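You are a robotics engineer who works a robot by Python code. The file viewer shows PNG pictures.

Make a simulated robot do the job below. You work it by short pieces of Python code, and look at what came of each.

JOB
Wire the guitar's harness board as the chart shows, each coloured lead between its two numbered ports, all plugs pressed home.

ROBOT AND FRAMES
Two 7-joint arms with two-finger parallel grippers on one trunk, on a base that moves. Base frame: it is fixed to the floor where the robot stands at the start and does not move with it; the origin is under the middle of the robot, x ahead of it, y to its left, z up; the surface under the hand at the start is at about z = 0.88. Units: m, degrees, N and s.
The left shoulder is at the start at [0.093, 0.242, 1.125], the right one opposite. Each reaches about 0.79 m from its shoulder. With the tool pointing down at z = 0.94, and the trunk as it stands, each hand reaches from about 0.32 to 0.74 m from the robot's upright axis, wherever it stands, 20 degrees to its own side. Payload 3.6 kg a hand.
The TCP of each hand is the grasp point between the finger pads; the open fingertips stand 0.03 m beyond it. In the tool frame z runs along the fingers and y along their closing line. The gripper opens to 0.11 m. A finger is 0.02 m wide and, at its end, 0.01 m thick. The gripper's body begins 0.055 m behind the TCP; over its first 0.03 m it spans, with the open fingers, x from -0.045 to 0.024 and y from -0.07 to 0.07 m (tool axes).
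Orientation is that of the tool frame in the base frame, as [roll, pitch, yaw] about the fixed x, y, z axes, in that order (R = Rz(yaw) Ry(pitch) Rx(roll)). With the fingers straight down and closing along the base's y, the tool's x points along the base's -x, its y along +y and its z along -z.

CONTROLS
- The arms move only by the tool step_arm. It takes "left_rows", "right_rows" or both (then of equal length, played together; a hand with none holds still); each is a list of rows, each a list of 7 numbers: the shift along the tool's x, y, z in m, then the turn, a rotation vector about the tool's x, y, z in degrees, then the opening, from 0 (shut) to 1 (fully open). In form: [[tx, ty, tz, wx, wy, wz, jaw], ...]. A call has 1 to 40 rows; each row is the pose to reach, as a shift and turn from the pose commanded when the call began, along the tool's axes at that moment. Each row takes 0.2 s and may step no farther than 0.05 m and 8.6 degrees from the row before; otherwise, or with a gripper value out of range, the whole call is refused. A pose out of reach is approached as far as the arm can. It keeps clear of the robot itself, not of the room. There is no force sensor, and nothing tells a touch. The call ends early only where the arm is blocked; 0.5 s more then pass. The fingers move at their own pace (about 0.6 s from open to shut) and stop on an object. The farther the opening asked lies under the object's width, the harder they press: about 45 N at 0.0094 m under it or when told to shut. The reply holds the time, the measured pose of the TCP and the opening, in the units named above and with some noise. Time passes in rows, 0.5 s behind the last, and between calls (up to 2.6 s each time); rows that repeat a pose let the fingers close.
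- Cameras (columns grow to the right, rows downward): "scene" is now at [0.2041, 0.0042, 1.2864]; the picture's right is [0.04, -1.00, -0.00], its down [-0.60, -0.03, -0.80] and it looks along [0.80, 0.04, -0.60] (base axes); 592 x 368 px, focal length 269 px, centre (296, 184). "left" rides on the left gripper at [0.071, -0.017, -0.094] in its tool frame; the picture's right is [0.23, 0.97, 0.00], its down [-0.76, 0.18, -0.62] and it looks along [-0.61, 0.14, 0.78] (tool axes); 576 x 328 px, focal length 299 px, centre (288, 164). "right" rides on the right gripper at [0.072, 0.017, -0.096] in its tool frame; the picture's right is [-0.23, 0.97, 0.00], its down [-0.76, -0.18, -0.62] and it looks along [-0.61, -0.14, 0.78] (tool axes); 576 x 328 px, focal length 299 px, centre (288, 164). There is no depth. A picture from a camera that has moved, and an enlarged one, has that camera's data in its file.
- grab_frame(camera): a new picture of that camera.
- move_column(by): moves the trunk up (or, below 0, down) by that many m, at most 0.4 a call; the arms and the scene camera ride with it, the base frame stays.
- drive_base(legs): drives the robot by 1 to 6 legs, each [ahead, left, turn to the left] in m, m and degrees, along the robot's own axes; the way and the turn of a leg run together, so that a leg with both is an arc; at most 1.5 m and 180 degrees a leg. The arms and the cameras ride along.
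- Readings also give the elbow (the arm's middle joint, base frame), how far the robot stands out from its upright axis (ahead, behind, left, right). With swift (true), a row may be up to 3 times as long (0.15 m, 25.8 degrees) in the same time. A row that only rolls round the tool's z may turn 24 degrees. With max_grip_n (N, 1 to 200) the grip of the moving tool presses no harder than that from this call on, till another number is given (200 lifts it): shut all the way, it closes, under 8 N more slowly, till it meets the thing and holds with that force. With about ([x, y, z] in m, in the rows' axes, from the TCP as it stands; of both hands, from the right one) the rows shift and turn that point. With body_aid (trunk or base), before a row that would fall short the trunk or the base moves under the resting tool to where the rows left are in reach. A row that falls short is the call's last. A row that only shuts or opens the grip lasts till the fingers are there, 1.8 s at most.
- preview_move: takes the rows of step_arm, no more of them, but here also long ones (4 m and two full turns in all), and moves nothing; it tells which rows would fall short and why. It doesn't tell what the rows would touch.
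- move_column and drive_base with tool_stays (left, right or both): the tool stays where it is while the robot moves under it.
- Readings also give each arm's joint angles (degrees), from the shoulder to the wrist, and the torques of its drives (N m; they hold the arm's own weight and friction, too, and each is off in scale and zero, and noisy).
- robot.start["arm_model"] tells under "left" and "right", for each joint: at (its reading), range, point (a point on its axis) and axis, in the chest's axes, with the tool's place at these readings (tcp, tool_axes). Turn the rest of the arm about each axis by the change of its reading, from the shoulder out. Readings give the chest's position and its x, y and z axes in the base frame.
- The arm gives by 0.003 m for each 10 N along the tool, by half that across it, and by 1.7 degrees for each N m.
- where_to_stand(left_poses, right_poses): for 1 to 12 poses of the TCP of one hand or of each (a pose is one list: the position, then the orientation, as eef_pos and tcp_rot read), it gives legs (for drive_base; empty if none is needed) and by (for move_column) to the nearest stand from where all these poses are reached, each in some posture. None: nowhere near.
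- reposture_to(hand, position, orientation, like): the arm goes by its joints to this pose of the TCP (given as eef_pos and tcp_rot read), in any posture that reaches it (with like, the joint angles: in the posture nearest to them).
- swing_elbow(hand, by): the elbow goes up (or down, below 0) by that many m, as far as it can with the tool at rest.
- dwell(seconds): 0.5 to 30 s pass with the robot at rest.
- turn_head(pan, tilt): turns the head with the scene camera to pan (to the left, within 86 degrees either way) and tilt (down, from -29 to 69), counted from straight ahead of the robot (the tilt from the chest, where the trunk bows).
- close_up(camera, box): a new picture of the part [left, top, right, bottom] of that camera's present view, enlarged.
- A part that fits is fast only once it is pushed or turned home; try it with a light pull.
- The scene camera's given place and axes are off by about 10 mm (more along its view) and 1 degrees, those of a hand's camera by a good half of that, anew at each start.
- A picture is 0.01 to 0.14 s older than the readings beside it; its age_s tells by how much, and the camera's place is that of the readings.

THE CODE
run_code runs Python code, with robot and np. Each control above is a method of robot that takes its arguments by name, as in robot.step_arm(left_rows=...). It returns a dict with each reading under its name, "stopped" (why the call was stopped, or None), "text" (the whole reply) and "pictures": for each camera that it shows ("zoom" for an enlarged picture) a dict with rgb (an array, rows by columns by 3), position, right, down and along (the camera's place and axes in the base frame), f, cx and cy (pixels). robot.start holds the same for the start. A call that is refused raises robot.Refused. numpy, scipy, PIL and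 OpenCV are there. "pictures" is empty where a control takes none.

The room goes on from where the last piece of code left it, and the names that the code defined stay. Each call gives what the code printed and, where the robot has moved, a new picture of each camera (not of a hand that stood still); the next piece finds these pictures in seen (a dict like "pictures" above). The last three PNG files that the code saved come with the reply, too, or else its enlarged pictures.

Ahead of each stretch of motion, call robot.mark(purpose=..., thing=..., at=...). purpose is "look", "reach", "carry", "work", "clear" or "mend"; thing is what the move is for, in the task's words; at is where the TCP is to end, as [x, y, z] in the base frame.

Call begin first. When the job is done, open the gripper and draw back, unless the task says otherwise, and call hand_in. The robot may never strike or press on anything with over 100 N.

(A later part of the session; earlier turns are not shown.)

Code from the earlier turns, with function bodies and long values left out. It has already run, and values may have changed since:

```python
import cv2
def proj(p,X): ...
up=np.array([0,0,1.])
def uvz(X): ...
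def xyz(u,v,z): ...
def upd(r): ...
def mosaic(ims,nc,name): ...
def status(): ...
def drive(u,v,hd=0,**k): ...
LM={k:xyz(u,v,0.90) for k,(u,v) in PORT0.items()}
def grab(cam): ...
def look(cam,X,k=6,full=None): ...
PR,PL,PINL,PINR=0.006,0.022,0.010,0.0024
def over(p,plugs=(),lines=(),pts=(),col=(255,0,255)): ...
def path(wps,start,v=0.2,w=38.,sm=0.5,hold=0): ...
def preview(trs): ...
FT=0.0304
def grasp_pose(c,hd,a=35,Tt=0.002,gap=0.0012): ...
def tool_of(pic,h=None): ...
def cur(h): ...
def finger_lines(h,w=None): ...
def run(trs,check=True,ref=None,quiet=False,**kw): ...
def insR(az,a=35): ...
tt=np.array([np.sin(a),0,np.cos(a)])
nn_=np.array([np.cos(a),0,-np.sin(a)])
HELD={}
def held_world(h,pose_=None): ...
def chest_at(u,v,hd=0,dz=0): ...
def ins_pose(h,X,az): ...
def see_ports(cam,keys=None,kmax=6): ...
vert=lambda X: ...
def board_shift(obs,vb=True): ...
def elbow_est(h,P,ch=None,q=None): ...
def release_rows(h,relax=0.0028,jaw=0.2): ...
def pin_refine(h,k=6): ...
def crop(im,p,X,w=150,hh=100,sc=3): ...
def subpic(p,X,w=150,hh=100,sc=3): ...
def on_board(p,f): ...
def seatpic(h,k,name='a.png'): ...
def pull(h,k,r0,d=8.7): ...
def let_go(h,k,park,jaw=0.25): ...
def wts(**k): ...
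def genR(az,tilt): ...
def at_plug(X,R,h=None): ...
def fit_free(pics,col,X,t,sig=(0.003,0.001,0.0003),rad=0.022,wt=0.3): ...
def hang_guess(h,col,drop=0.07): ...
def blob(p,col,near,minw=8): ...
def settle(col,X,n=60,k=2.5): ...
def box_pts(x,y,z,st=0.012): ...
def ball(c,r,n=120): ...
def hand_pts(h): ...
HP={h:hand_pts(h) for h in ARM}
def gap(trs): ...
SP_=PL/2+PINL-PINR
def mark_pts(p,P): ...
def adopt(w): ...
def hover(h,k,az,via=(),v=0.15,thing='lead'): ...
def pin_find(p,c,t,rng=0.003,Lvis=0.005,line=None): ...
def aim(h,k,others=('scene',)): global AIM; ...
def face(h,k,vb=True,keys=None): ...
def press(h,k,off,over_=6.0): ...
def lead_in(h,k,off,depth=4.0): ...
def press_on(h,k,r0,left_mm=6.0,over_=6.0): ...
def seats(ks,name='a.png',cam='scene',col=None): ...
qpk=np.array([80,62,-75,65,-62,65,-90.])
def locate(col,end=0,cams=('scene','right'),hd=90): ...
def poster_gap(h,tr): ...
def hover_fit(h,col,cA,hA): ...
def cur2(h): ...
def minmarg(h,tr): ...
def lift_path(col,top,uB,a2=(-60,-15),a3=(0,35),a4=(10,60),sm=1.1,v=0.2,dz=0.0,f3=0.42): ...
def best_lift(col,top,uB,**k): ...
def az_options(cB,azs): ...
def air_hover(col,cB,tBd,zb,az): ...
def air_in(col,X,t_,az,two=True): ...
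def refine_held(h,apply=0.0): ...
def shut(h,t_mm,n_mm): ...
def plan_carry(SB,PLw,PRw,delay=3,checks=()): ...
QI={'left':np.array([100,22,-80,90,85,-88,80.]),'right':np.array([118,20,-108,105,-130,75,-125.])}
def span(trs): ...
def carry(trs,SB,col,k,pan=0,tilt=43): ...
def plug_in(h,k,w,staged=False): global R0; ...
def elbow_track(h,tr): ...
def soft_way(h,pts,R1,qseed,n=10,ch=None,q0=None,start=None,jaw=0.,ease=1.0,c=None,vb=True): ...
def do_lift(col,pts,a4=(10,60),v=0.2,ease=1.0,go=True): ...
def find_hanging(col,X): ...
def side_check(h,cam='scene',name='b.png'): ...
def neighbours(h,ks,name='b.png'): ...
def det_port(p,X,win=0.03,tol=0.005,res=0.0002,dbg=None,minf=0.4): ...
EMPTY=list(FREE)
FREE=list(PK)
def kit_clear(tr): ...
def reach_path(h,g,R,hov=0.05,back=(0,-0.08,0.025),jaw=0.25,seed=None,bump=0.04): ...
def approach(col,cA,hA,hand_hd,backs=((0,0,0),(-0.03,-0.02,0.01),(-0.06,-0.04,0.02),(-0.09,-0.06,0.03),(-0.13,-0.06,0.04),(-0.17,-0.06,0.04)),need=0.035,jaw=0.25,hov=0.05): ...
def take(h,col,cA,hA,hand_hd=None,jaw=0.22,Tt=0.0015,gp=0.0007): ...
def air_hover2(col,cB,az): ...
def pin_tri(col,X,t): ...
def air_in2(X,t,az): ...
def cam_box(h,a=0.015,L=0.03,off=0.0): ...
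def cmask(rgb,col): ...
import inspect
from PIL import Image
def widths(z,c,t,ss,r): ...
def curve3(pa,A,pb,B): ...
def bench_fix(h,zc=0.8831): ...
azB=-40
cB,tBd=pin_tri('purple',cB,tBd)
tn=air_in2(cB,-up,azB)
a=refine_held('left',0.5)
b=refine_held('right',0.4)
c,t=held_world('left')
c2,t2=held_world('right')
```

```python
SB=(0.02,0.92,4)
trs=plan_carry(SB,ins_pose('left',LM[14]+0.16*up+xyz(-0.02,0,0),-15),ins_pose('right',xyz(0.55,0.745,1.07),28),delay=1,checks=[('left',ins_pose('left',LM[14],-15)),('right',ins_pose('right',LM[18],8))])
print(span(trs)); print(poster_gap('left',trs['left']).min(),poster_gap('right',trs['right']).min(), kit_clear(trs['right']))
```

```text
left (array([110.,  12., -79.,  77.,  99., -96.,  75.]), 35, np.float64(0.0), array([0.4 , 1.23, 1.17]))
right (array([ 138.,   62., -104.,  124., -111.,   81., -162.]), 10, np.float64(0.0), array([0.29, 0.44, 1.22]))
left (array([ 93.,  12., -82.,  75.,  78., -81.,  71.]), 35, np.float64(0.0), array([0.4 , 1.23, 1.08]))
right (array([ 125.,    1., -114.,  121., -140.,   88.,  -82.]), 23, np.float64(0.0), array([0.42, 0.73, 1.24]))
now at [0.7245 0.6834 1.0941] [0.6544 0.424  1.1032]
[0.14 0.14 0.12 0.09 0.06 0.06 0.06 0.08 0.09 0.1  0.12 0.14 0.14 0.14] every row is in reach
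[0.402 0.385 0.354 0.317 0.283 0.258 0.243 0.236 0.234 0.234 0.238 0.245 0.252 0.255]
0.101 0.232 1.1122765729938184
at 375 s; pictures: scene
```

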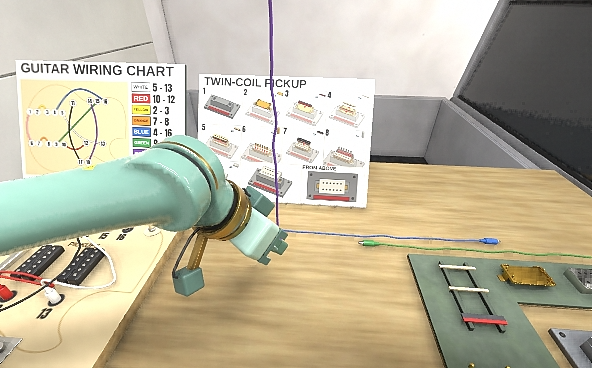

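```python
trs=plan_carry(SB,ins_pose('left',LM[14]+0.17*up+xyz(-0.02,0,0),-15),ins_pose('right',xyz(0.53,0.745,1.09),25),delay=1)
print(span(trs))
if gap(trs).min()>=0.04: carry(trs,SB,'purple',14,pan=0,tilt=41)
c,t=held_world('left'); a=look('right',c,6); b=look('scene',c,6); c2,t2=held_world('right'); sp=subpic(look('scene',c2,6),c2,288,164,2)
mosaic([over(a,[(c,t)],finger_lines('left')),over(b,[(c,t)],finger_lines('left')),over(sp,[(c2,t2)],finger_lines('right')),sp['rgb']],2,'a.png')
```

```text
left (array([111.,  12., -78.,  76., 100., -97.,  75.]), 35, np.float64(0.0), array([0.4 , 1.23, 1.18]))
right (array([ 139.,   63.,  -99.,  127., -113.,   88., -160.]), 12, np.float64(0.0), array([0.29, 0.43, 1.22]))
now at [0.7245 0.6834 1.1041] [0.6342 0.42   1.1232]
[0.14 0.14 0.12 0.09 0.06 0.06 0.06 0.08 0.09 0.1  0.12 0.14 0.15 0.15] every row is in reach
[0.401 0.384 0.353 0.317 0.284 0.26  0.247 0.243 0.243 0.244 0.249 0.257 0.263 0.266]
left err mm [-1.6 -0.2  1.5] (reading [-0.7 -0.8  1.4] ) deg [-0.07 -0.17 -0.04] rows 14 w 0.0101
right err mm [-0.8 -1.5  1.2] (reading [ 0.5 -0.3  1.4] ) deg [ 0.16  0.03 -0.  ] rows 14 w 0.0102
t 382.5 base uv [0.018  0.9199] hd 4.2 out [0.671, 0.288, 0.346, 0.57] chest [0.0948 0.926  1.1264] pitch 12.0
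  left [0.66   0.9674 1.1049] z [ 0.56 -0.15 -0.82] w 0.0103 q [117.2, 12.7, -86.9, 76.2, 104.0, -89.4, 73.6] elbow [0.39 1.23 1.2 ]
  right [0.5083 0.7338 1.1256] z [ 0.52  0.24 -0.82] w 0.0102 q [141.6, 62.1, -101.4, 127.0, -111.4, 87.2, -159.2] elbow [0.29 0.43 1.22]
at 383 s; pictures: scene, right, left, a.png
```

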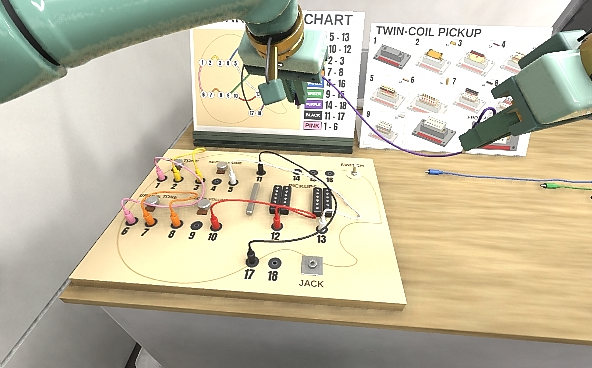

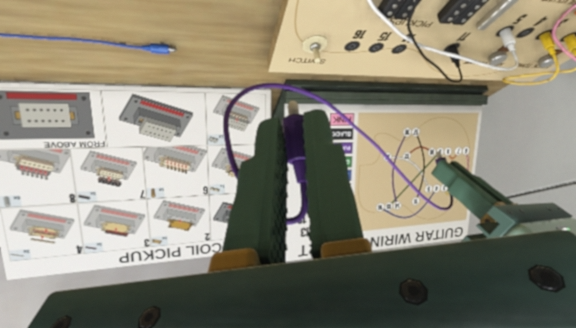

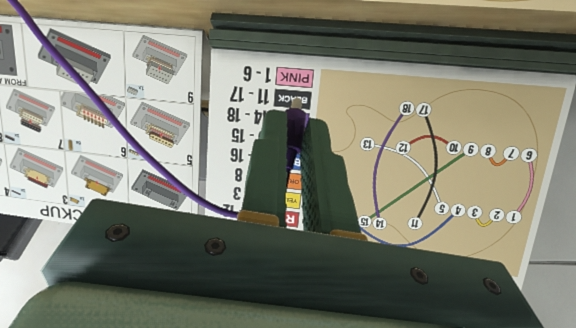

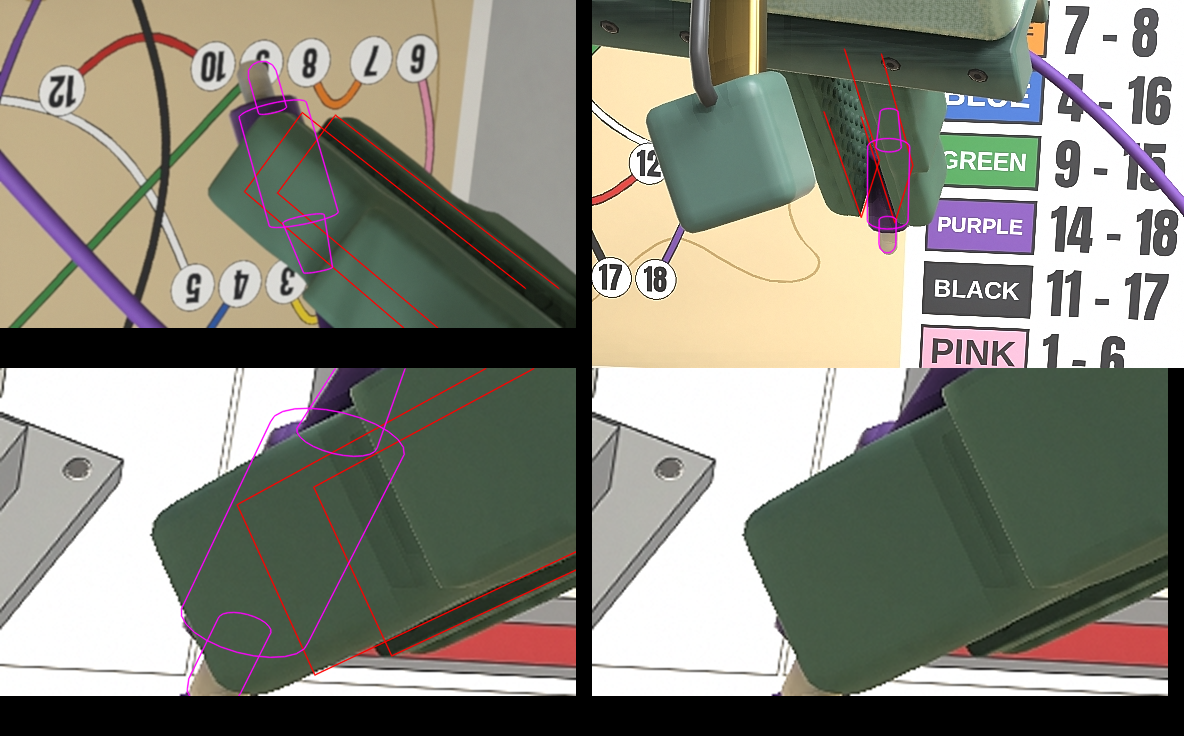

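```python
hover('left',14,-15,via=[ins_pose('left',LM[14]+0.075*up+xyz(0.003,0,0),-15)],thing='purple lead'); print(aim('left',14,('right','scene')))
```

```text
gap 0.15
left err mm [0.2 0.  0.3] (reading [-1.7 -1.9  0. ] ) deg [-0.14 -0.19  0.04] rows 9 w 0.0103
ports [11, 14, 16] shift [ 2.16 -0.06  0.22] [ 0.11 -0.05 -0.09] rms 0.56
own camera: face [-2.22  0.29 18.86] pin off the model by [-0.44  0.03 -0.8 ] mid-plane: farther by 1.26
right : face [ 1.09 -0.06 17.02] farther by 3.80, miss -0.49 mm, angle 41 ports [5, 11, 14, 15, 16]
scene : face [ 1.71 -0.12 16.67] farther by 4.52, miss 0.20 mm, angle 12 ports [1, 2, 3, 4, 5, 6, 7, 8, 9, 10, 11, 12, 13, 14, 15, 16, 17, 18]
{'own': array([-2.2195,  0.2904, 18.8605]), 'mid': array([-1.1196,  0.1743, 18.2478]), 'right': array([ 1.0886, -0.0588, 17.0177]), 'scene': array([ 1.7148, -0.1249, 16.669 ])}
at 385 s; pictures: scene, left, a.png
```

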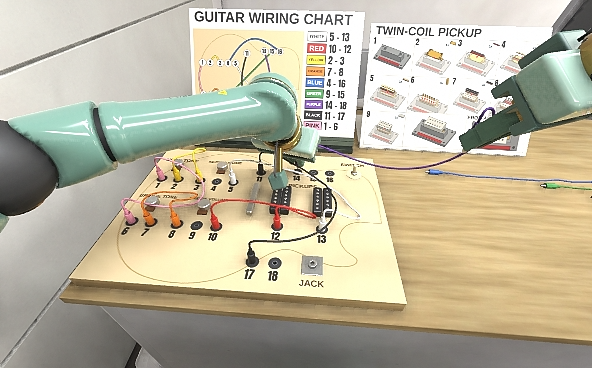

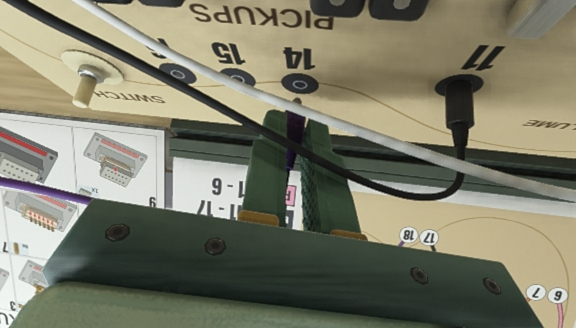

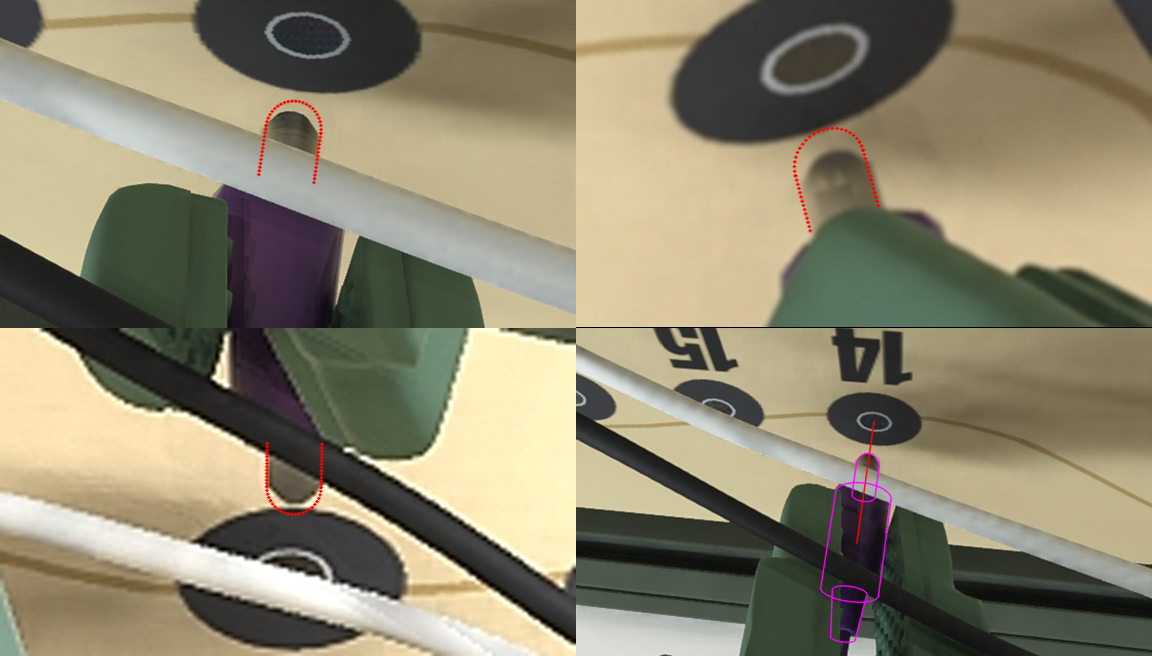

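```python
src=inspect.getsource(aim).replace("def aim(h,k,others=('scene',)):","def aim(h,k,others=('scene',),rng=0.0012):").replace("pin_find(z,c,t,0.0012)","pin_find(z,c,t,rng)")
exec(src); print(aim('left',14,('right','scene'),rng=0.00002))
```

```text
ports [11, 14, 16] shift [ 2.16 -0.06  0.22] [ 0.11 -0.05 -0.09] rms 0.56
own camera: face [-1.79  0.24 19.64] pin off the model by [-0.01 -0.02 -0.02] mid-plane: farther by 0.84
right : face [ 0.65 -0.02 18.3 ] farther by 2.80, miss 0.10 mm, angle 41 ports [5, 11, 14, 15, 16]
scene : face [-2.58  0.32 20.07] farther by -0.90, miss -0.40 mm, angle 12 ports [1, 2, 3, 4, 5, 6, 7, 8, 9, 10, 11, 12, 13, 14, 15, 16, 17, 18]
{'own': array([-1.791 ,  0.236 , 19.6383]), 'mid': array([-1.0599,  0.1588, 19.2362]), 'right': array([ 0.6478, -0.0216, 18.2969]), 'scene': array([-2.5761,  0.3189, 20.07  ])}
at 385 s; pictures: a.png
```

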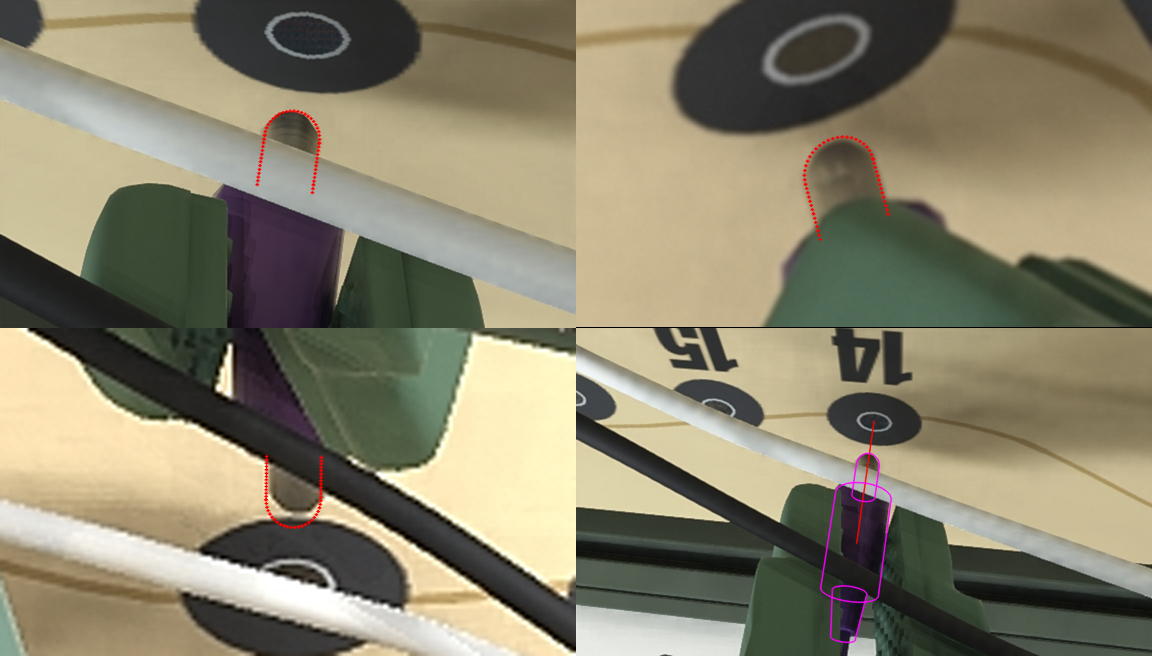

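```python
Xp=AIM['out']['right']; R=AIM['R']; 
c0=HELD['left'][0]+R.T@(Xp-AIM['X0']); pin=c0+HELD['left'][1]*SP_
ims=[]
c,t=held_world('left'); zo=look('left',c,4); zr=look('right',c+0.005*up,6); po=tool_of(zo)
fl_=board_shift(see_ports('left',FREE),False); fr_=board_shift(see_ports('right',FREE),False); zr2=on_board(zr,fr_)
sp=subpic(zr2,Xp+0.025*up,288,164,2)
for a in(35,29):
    ta=np.array([np.sin(np.radians(a)),0,np.cos(np.radians(a))]); ca=pin-ta*SP_
    ims+= [over(zo,[(po[0]+po[1]@ca,po[1]@ta)]),over(sp,[(Xp-R@ta*SP_,R@ta)])]
ims+=[zo['rgb'],sp['rgb']]
mosaic(ims,2,'a.png')
```

```text
at 385 s; pictures: a.png
```

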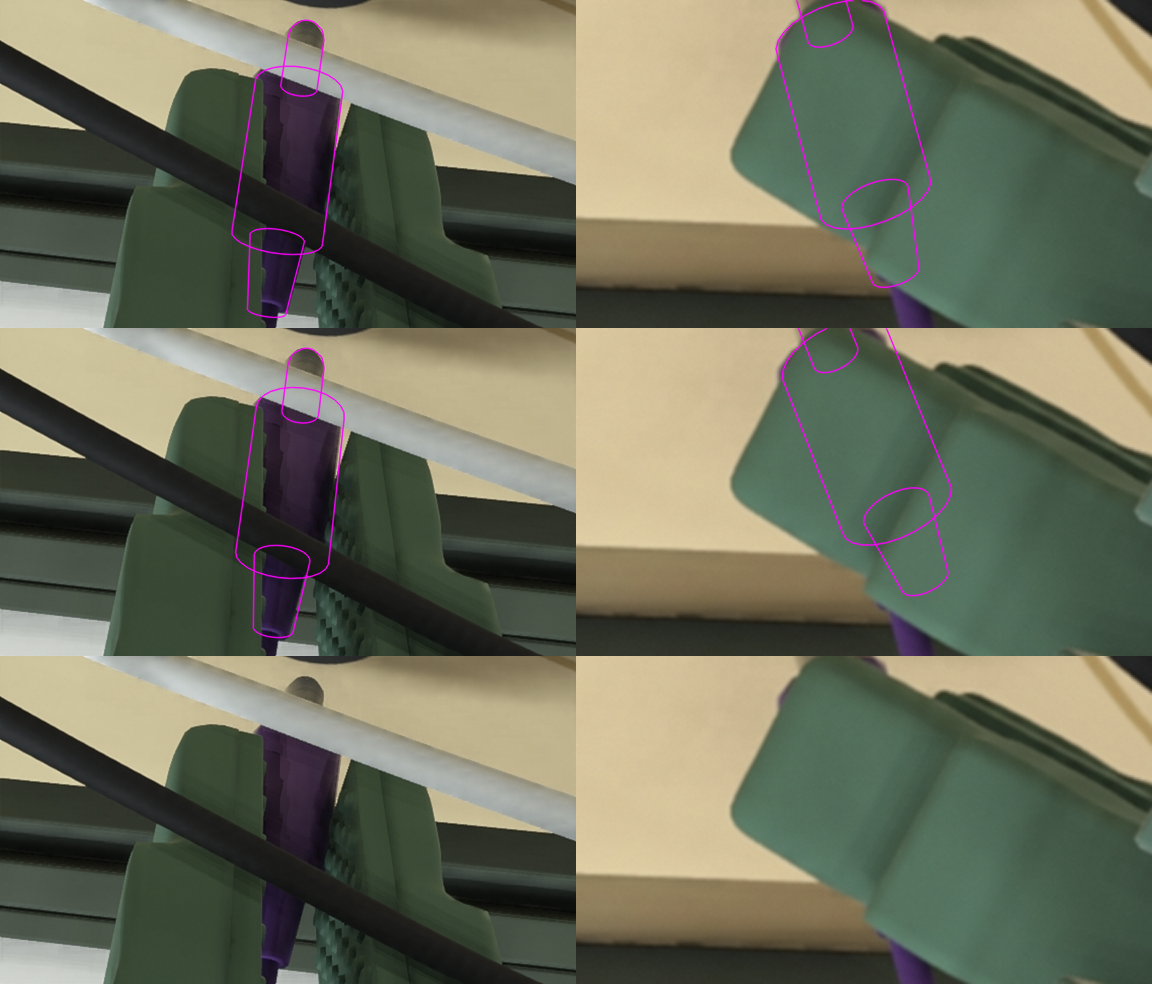

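```python
ok=plug_in('left',14,{'right':0.85,'mid':0.15}); print(ok)
```

```text
held t,n,y [-0.58 -3.09  0.32]
offset [ 0.39  0.01 18.44]
pressed: face [-0.16  0.27  0.57] force [  2.4  -3.2 -12.6] w 0.0103
pulled: face [-0.15  0.25  0.57] force [ 1.1 -1.8  4.5]
True
at 387 s; pictures: scene, left, a.png
```

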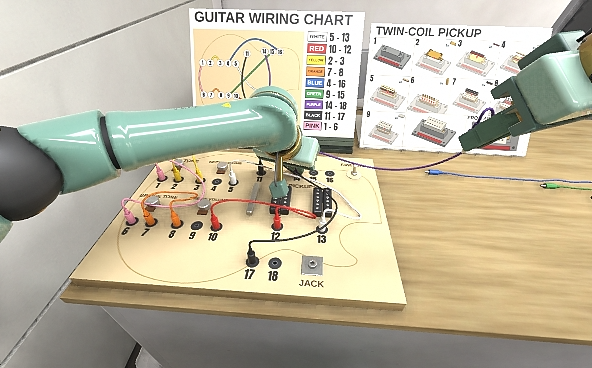

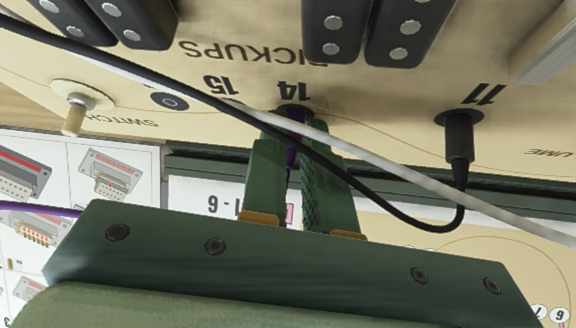

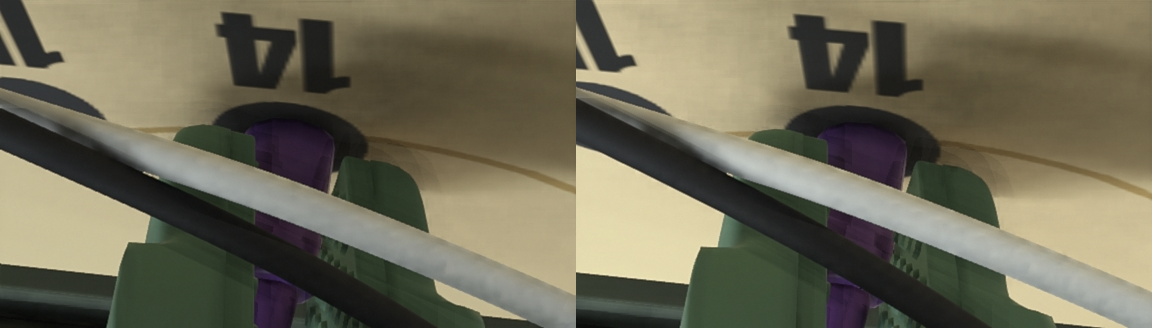

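```python
EMPTY.remove(14); let_go('left',14,(xyz(0.57,1.14,1.11),insR(-25,36)),0.32); seats([11,14],'b.png')
zs=look('scene',LM[18]+0.03*up,5); L=[np.array([LM[18],LM[18]+0.055*up]),np.array([LM[17],LM[17]+0.055*up])]
c2,t2=held_world('right'); z2=look('scene',c2+t2*0.008,6); sp=subpic(z2,c2+t2*0.008,288,164,2)
mosaic([over(zs,[],L),over(sp,[(c2,t2)],finger_lines('right'))],2,'a.png')
```

```text
left err mm [ 0.4  1.6 -0.2] (reading [-0.4 -1.   1.5] ) deg [-0.47 -0.17  0.08] rows 11 w 0.0351
at 391 s; pictures: scene, left, b.png, a.png
```

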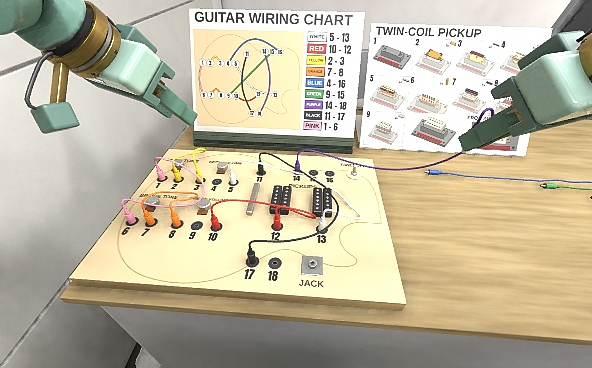

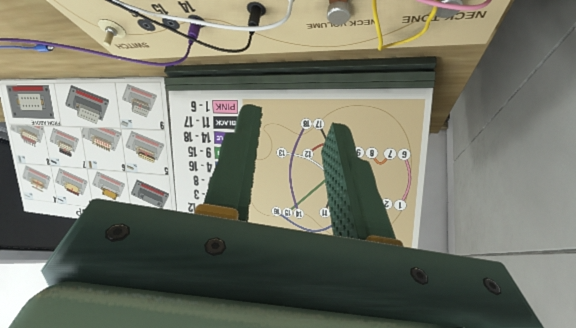

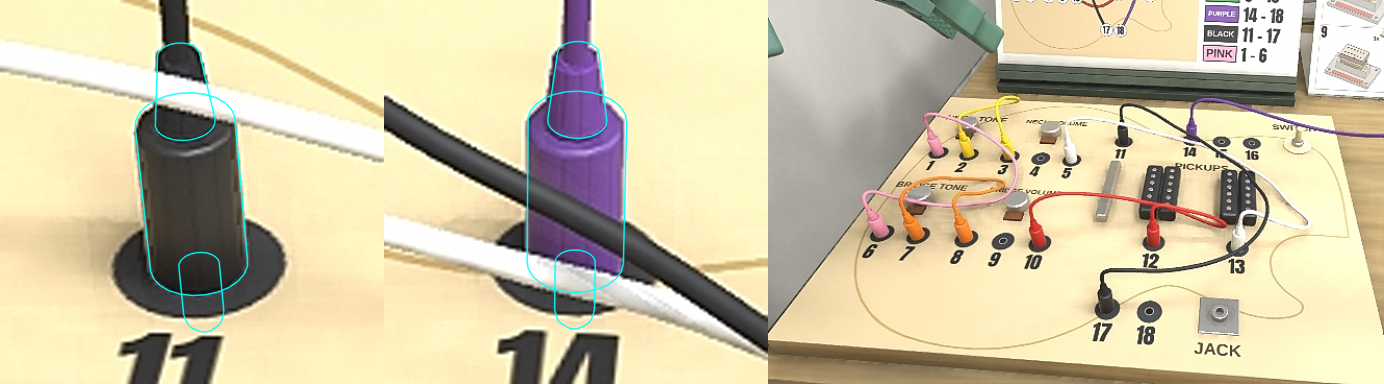

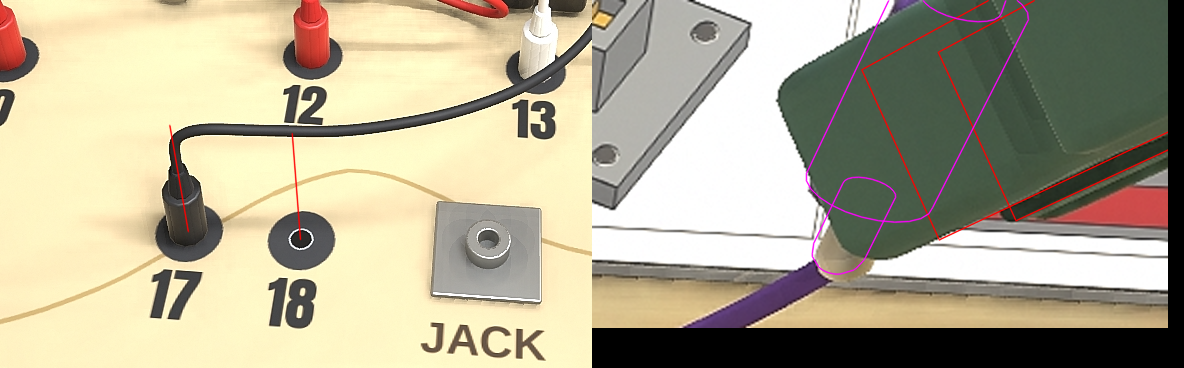

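```python
c,t=held_world('right'); z=look('right',c+t*0.016,6); p,R=tool_of(z); c,t=held_world('right',(p,R)); d=R.T@(c+t*SP_-z['position']); d/=np.linalg.norm(d)
HELD['right']=(HELD['right'][0]-0.0008*d,HELD['right'][1]); e=HELD['right'][0]-[0,0,FT]; print((np.array([e@tt,e@nn_,e[1]])*1e3).round(2))
via=[ins_pose('right',xyz(0.465,0.87,1.05),16),ins_pose('right',xyz(0.437,0.975,0.985),8),ins_pose('right',xyz(0.438,0.983,0.928),8)]
trs={'right':path([(*P,0.) for P in via]+[(*ins_pose('right',LM[18]+0.0195*up,8),0.,0.08)],cur('right'),v=0.15)}
print(len(trs['right']),gap(trs).min()); print(preview(trs), minmarg('right',trs['right']))
print(np.array([uvz(p+R@(HELD['right'][0]+HELD['right'][1]*PL/2)) for p,R,_ in trs['right']]).round(3))
```

```text
[-3.1  -3.97 -0.03]
16 0.12
every row is in reach 8.368413659137133
[[0.525 0.748 1.09 ]
 [0.518 0.762 1.086]
 [0.507 0.785 1.078]
 [0.495 0.809 1.07 ]
 [0.483 0.833 1.062]
 [0.472 0.857 1.053]
 [0.463 0.881 1.042]
 [0.456 0.905 1.028]
 [0.45  0.928 1.014]
 [0.443 0.951 0.999]
 [0.439 0.968 0.98 ]
 [0.438 0.978 0.957]
 [0.443 0.982 0.936]
 [0.452 0.983 0.924]
 [0.46  0.983 0.921]
 [0.464 0.983 0.919]]
at 391 s; pictures: scene, 3070_zoom.png
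```

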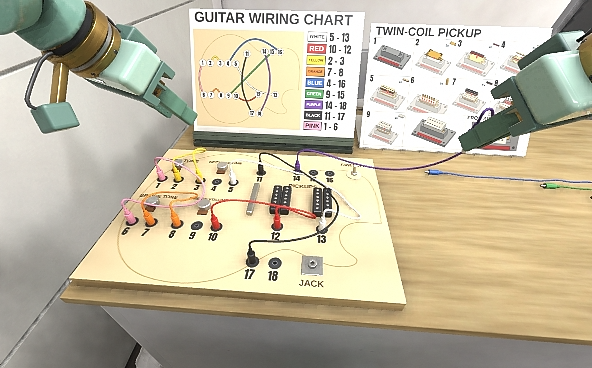

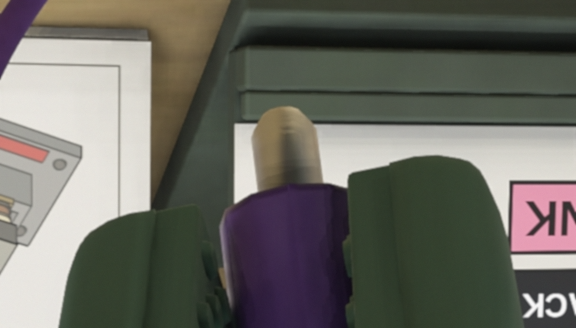

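```python
robot.mark(purpose='carry',thing='purple lead, plug into port 18',at=list(ins_pose('right',LM[18],8)[0]))
run(trs); print(aim('right',18,())); status()
```

```text
right err mm [ 0.8 -0.4 -0.7] (reading [ 0.8 -0.3 -0.7] ) deg [-0.19  0.09 -0.2 ] rows 16 w 0.0102
ports [1, 4, 5, 9, 10, 13, 17, 18] shift [ 0.95 -1.97  0.84] [0.11 0.02 0.07] rms 0.6
own camera: face [-0.22  1.34 17.87] pin off the model by [-0.09 -0.09 -0.17] mid-plane: farther by 0.19
{'own': array([-0.2161,  1.3433, 17.8714]), 'mid': array([-0.0451,  1.3477, 17.7821])}
t 394.3 base uv [0.018 0.92 ] hd 4.2 out [0.601, 0.288, 0.53, 0.305] chest [0.0941 0.9244 1.1269] pitch 11.9
  left [0.5699 1.1386 1.1116] z [ 0.54 -0.24 -0.81] w 0.0351 q [116.7, 49.9, -82.2, 108.5, 111.9, -88.2, 58.4] elbow [0.29 1.4  1.18]
  right [0.4431 0.9796 0.9516] z [ 0.56  0.08 -0.82] w 0.0102 q [123.9, 2.9, -109.6, 121.1, -141.0, 93.4, -88.7] elbow [0.42 0.72 1.23]
at 394 s; pictures: scene, right, a.png
```

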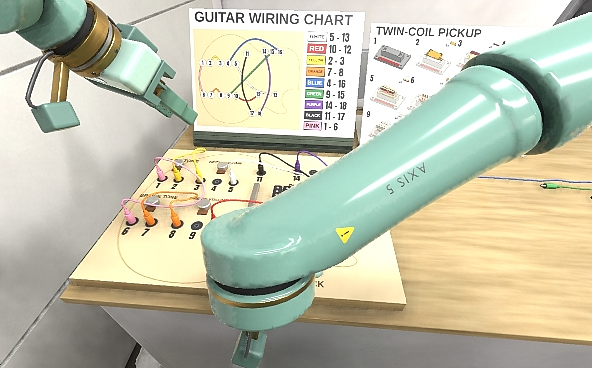

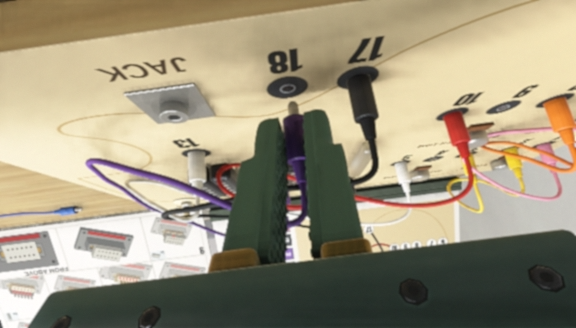

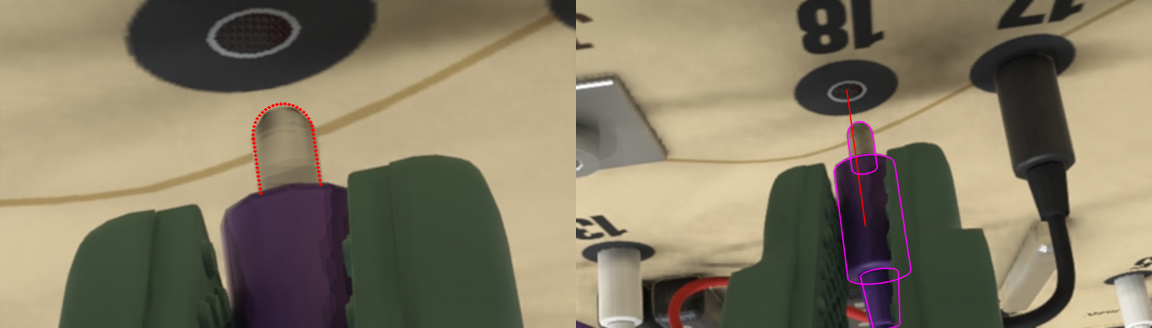

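```python
ok=plug_in('right',18,{'own':0.7,'mid':0.3},staged=True); print(ok)
```

```text
held t,n,y [-2.9  -3.92 -0.11]
offset [-0.16  1.34 17.84]
led in: face [ 0.47 -0.    7.98] (aim z 6.0) force [-2.2 -0.1 -2.5]
pressed: face [ 0.45  0.02 -0.1 ] force [ -1.    2.2 -17.7] w 0.0102
pulled: face [0.48 0.03 0.06] force [1.7 1.5 9.1]
True
at 398 s; pictures: scene, right, a.png
```

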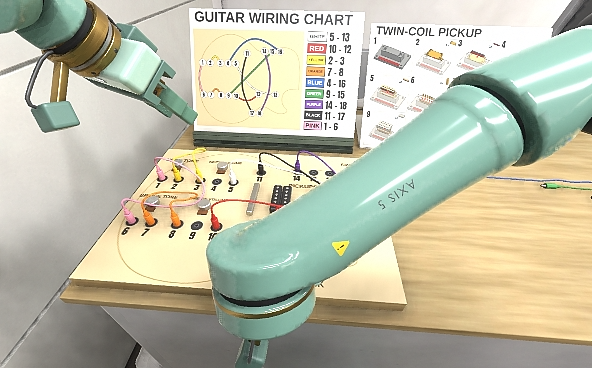

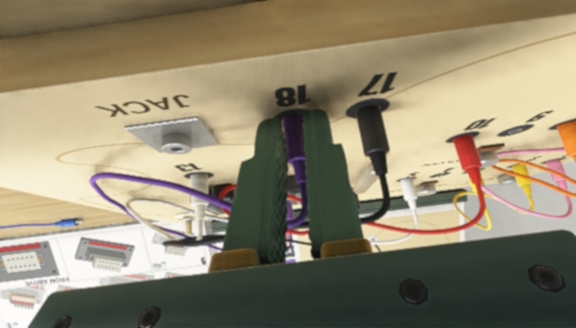

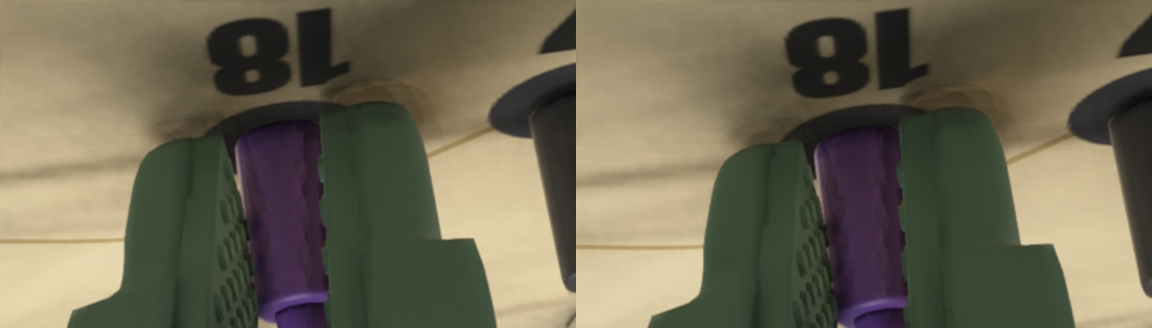

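```python
EMPTY.remove(18)
def let_go2(h,k,park,jaw=0.22,rise=0.035,back=0.05):
    robot.mark(purpose='clear',thing='plug in port %d'%k,at=list(park[0]))
    release_rows(h); s=cur(h); p1=s[0]-back*s[1][:,2]
    return run({h:path([(p1,s[1],0.2,0.12),(p1+rise*up,s[1],0.2),(*park,jaw)],s,v=0.2)})
let_go2('right',18,(xyz(0.50,0.80,1.10),insR(15,38))); seats([14,17,18],'b.png')
```

```text
right err mm [-0.1 -1.3  1.1] (reading [-0.8 -1.9  1.5] ) deg [0.05 0.21 0.1 ] rows 11 w 0.024
at 401 s; pictures: scene, right, b.png
```

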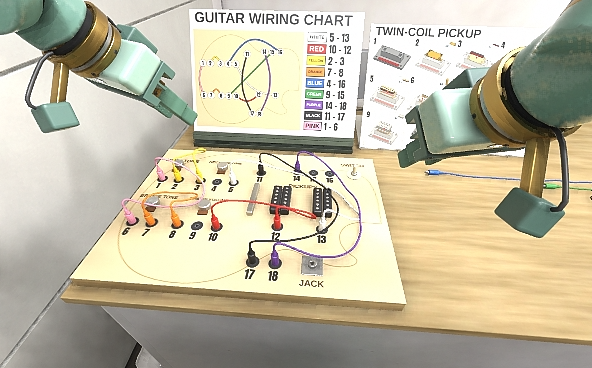

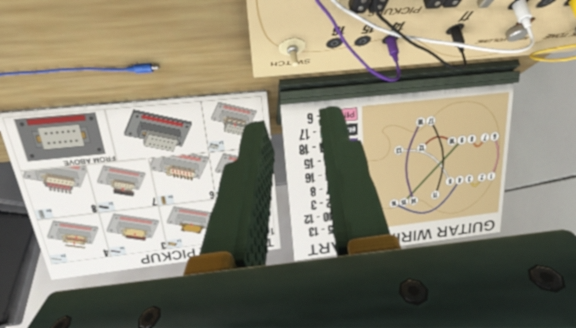

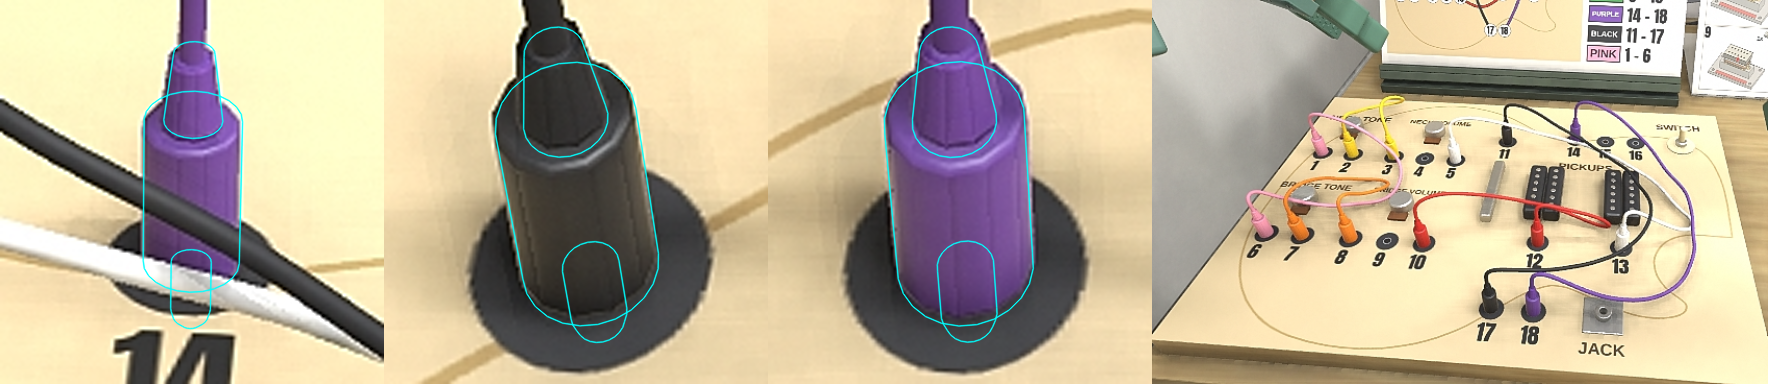

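```python
X=xyz(0.68,0.92,0.94)
zs=look('scene',X,5); zr=look('right',X,3); zl=look('left',X,3)
mosaic([zs['rgb'],zr['rgb'],zl['rgb']],2,'a.png')
```

```text
at 401 s; pictures: a.png
```

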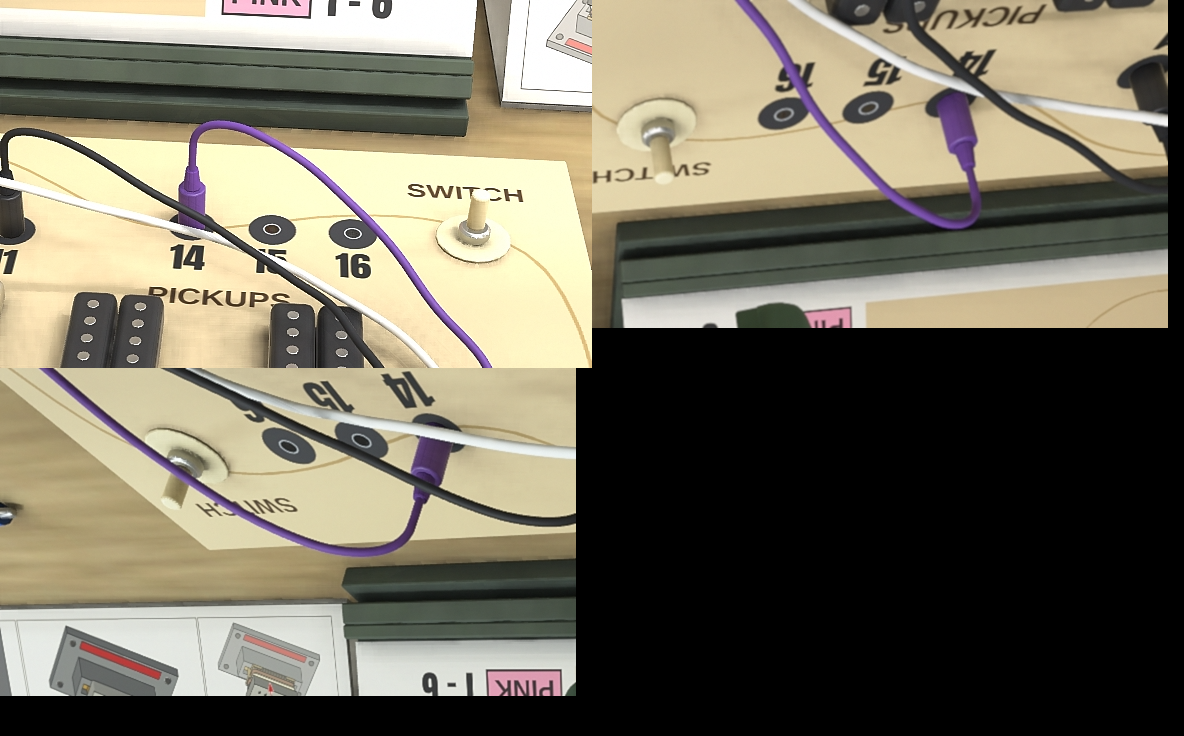

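```python
A=[(200,130),(220,124),(250,135),(290,160),(330,190),(365,222),(400,262),(430,302)]
print(curve3(zs,A,zl,[(x,y-368) for x,y in[(420,505),(412,530),(395,547),(365,553),(330,549),(290,536),(240,510),(190,479),(140,445),(90,408),(45,370)]]).round(3))
print(curve3(zs,A,zr,[(x-592,y) for x,y in[(972,172),(977,200),(968,220),(948,226),(915,212),(880,185),(845,152),(815,112),(795,75),(770,35),(738,0)]]).round(3))
for hh in(90,95,100):
    P=grasp_pose(xyz(0.72,0.403,0.8831),hh,gap=0.0007); print('hand',hh,'kit',kit_clear([(*P,0)]),'poster',poster_gap('right',[(*P,0)]))
    for S in [(0.09,0.34,25),(0.11,0.33,18),(0.09,0.30,30),(0.11,0.36,25)]:
        print('  ',S,elbow_est('right',P,chest_at(*S),qpk))
print(HP['right'].round(3))
```

```text
[[0.65  0.959 0.985 0.045]
 [0.698 0.953 0.956 0.012]
 [0.671 0.94  0.97  0.004]
 [0.75  0.922 0.902 0.055]
 [0.653 0.907 0.958 0.108]
 [0.642 0.893 0.951 0.065]
 [0.628 0.879 0.944 0.039]
 [0.62  0.867 0.932 4.798]]
[[0.697 0.961 0.953 0.042]
 [0.689 0.953 0.962 0.009]
 [0.663 0.94  0.975 0.004]
 [0.629 0.924 0.989 0.028]
 [0.668 0.906 0.947 0.03 ]
 [0.653 0.892 0.943 0.029]
 [0.635 0.879 0.939 0.123]
 [0.619 0.867 0.932 0.132]]
hand 90 kit 0.8977035300921201 poster [0.08]
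   (0.09, 0.34, 25) (array([ 75.,  59., -73.,  92., -74.,  50., -68.]), 52, np.float64(0.0), array([0.54, 0.  , 1.05]))
   (0.11, 0.33, 18) (array([ 81.,  48., -79.,  89., -76.,  48., -64.]), 55, np.float64(0.0), array([ 0.55, -0.  ,  1.05]))
   (0.09, 0.3, 30) (array([ 74.,  62., -73.,  95., -76.,  45., -61.]), 49, np.float64(0.0), array([ 0.56, -0.01,  1.05]))
   (0.11, 0.36, 25) (array([ 73.,  64., -73.,  98., -74.,  48., -67.]), 46, np.float64(0.0), array([ 0.54, -0.  ,  1.05]))
hand 95 kit 0.8977035300921201 poster [0.08]
   (0.09, 0.34, 25) (array([ 78.,  57., -76.,  87., -70.,  55., -78.]), 57, np.float64(0.0), array([0.54, 0.01, 1.05]))
   (0.11, 0.33, 18) (array([ 81.,  46., -78.,  84., -74.,  55., -74.]), 60, np.float64(0.0), array([0.55, 0.  , 1.04]))
   (0.09, 0.3, 30) (array([ 77.,  61., -76.,  90., -70.,  50., -72.]), 54, np.float64(0.0), array([ 0.56, -0.  ,  1.06]))
   (0.11, 0.36, 25) (array([ 73.,  62., -72.,  93., -71.,  54., -76.]), 51, np.float64(0.0), array([0.55, 0.01, 1.05]))
hand 100 kit 0.8977035300921201 poster [0.075]
   (0.09, 0.34, 25) (array([ 78.,  55., -75.,  82., -69.,  62., -86.]), 62, np.float64(0.0), array([0.55, 0.02, 1.05]))
   (0.11, 0.33, 18) (array([ 81.,  43., -78.,  79., -72.,  62., -83.]), 65, np.float64(0.0), array([0.56, 0.02, 1.04]))
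   (0.09, 0.3, 30) (array([ 77.,  58., -75.,  86., -69.,  57., -81.]), 58, np.float64(0.0), array([0.57, 0.01, 1.05]))
   (0.11, 0.36, 25) (array([ 76.,  60., -75.,  89., -68.,  60., -85.]), 55, np.float64(0.0), array([0.56, 0.02, 1.05]))
[[-0.01  -0.028 -0.055]
 [-0.01  -0.028 -0.043]
 [-0.01  -0.028 -0.031]
 ...
 [-0.057  0.028 -0.176]
 [ 0.045 -0.018 -0.147]
 [-0.053  0.028 -0.215]]
at 401 s; pictures: none, as the robot has not moved
```

```python
robot.mark(purpose='reach',thing='green lead, left plug',at=list(xyz(0.72,0.38,0.90)))
drive(0.11,0.36,22); upd(robot.turn_head(pan=-16,tilt=35)); status()
o=locate('green'); cA,hA=o[0]
zs=look('scene',xyz(0.68,0.32,0.88),3.5); P=grasp_pose(cA,hA,gap=0.0007); H=HP['right']@P[1].T+P[0]; low=H[H[:,2]<0.915].copy(); low[:,2]=0.88
Image.fromarray(cv2.resize(over(zs,[],[],list(low[::2])),None,fx=2,fy=2,interpolation=cv2.INTER_CUBIC)).save('b.png')
```

```text
t 406.4 base uv [0.1107 0.3594] hd 22.2 out [0.601, 0.296, 0.53, 0.524] chest [0.181  0.3883 1.1276] pitch 11.9
  left [0.5656 0.7397 1.1105] z [ 0.58 -0.07 -0.81] w 0.0351 q [117.8, 50.1, -83.9, 108.4, 112.2, -86.7, 57.1] elbow [0.22 0.9  1.19]
  right [0.6053 0.3933 1.101 ] z [ 0.52  0.33 -0.79] w 0.024 q [140.5, 48.4, -104.0, 132.1, -123.0, 87.3, -129.8] elbow [0.54 0.04 1.26]
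scene [0.7205 0.3957 0.8825] 88.7
at 406 s; pictures: scene, right, left, a.png, b.png
```

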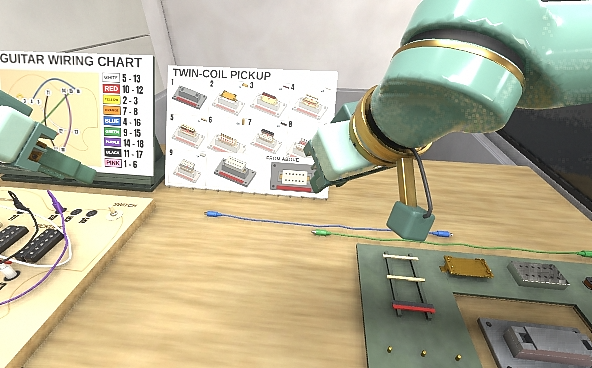

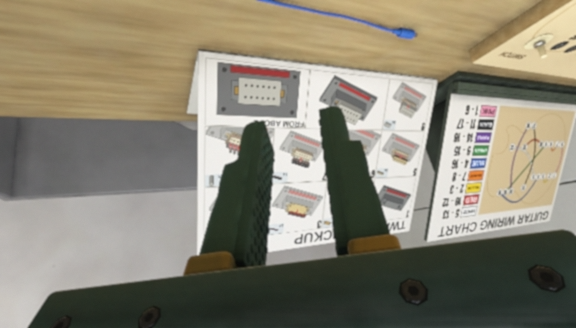

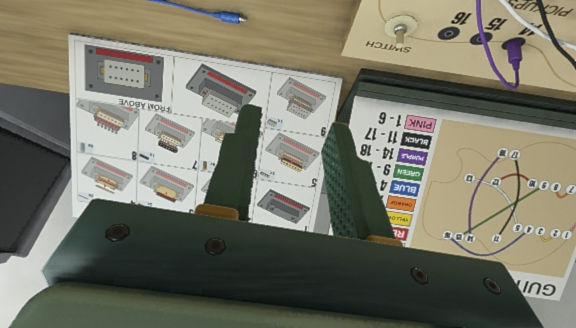

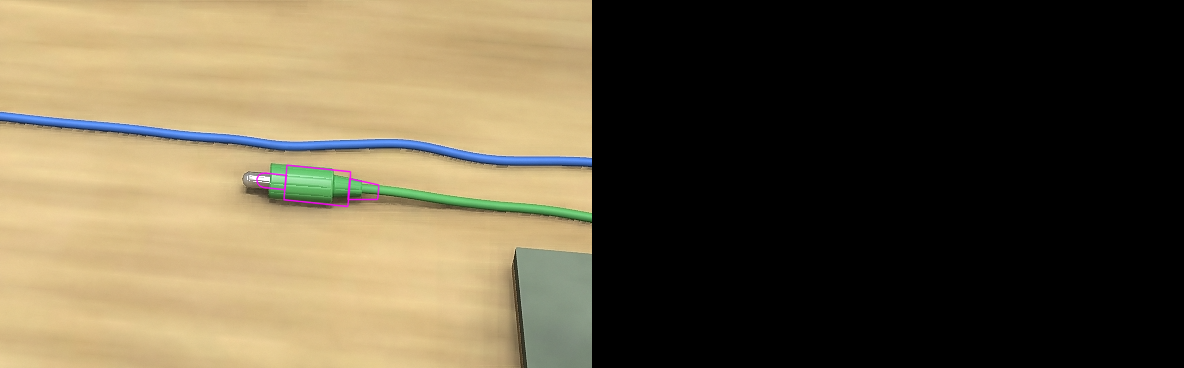

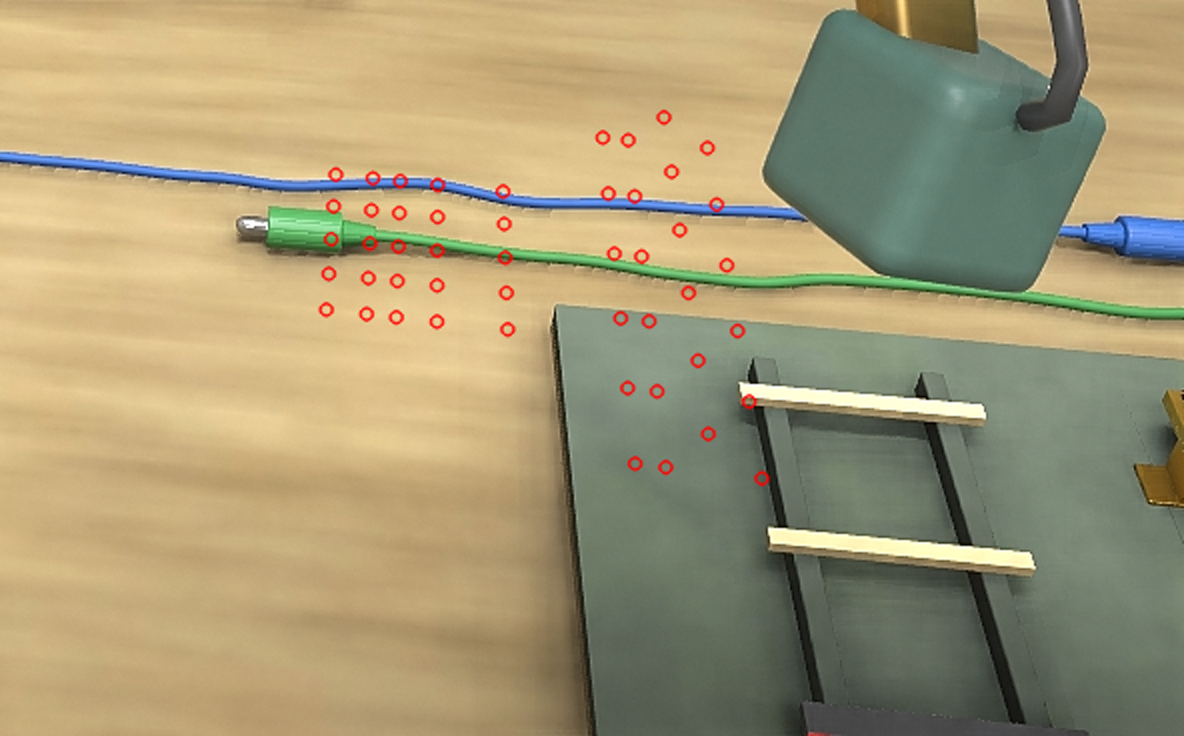

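```python
z=look('scene',xyz(0.72,0.40,0.883),6); hs=cv2.cvtColor(np.ascontiguousarray(z['rgb']),cv2.COLOR_RGB2HSV)
p_=proj(z,xyz(0.7205,0.4017,0.883)).round().astype(int); print(hs[p_[1]-20:p_[1]+22:4,p_[0]])
```

```text
[[ 21  88 212]
 [ 61 113 187]
 [ 62 124 202]
 [ 64  87 234]
 [ 64  78 232]
 [ 63  92 217]
 [ 62 111 195]
 [ 60 121 169]
 [ 58 110 151]
 [ 51 129  83]
 [ 19  84 103]]
at 406 s; pictures: 3215_zoom.png
```

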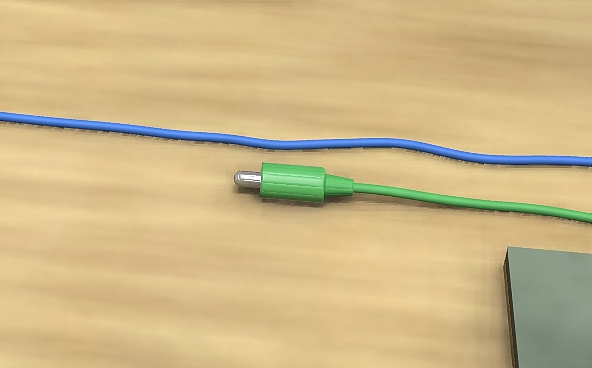

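```python
Image.fromarray((np.hstack([cmask(z['rgb'],'green'),cmask(z['rgb'],'blue')])*255).astype('uint8')).save('a.png')
for cam in('right','left'):
    f_=grab(cam)['rgb']; hs=cv2.cvtColor(np.ascontiguousarray(f_),cv2.COLOR_RGB2HSV); print(cam,[hs[y,x].tolist() for x,y in[(230,200),(345,200),(300,290),(230,170)]])
```

```text
right [[51, 71, 50], [51, 78, 46], [57, 55, 42], [58, 64, 52]]
left [[54, 70, 55], [70, 65, 59], [75, 52, 39], [56, 61, 63]]
at 406 s; pictures: a.png
```

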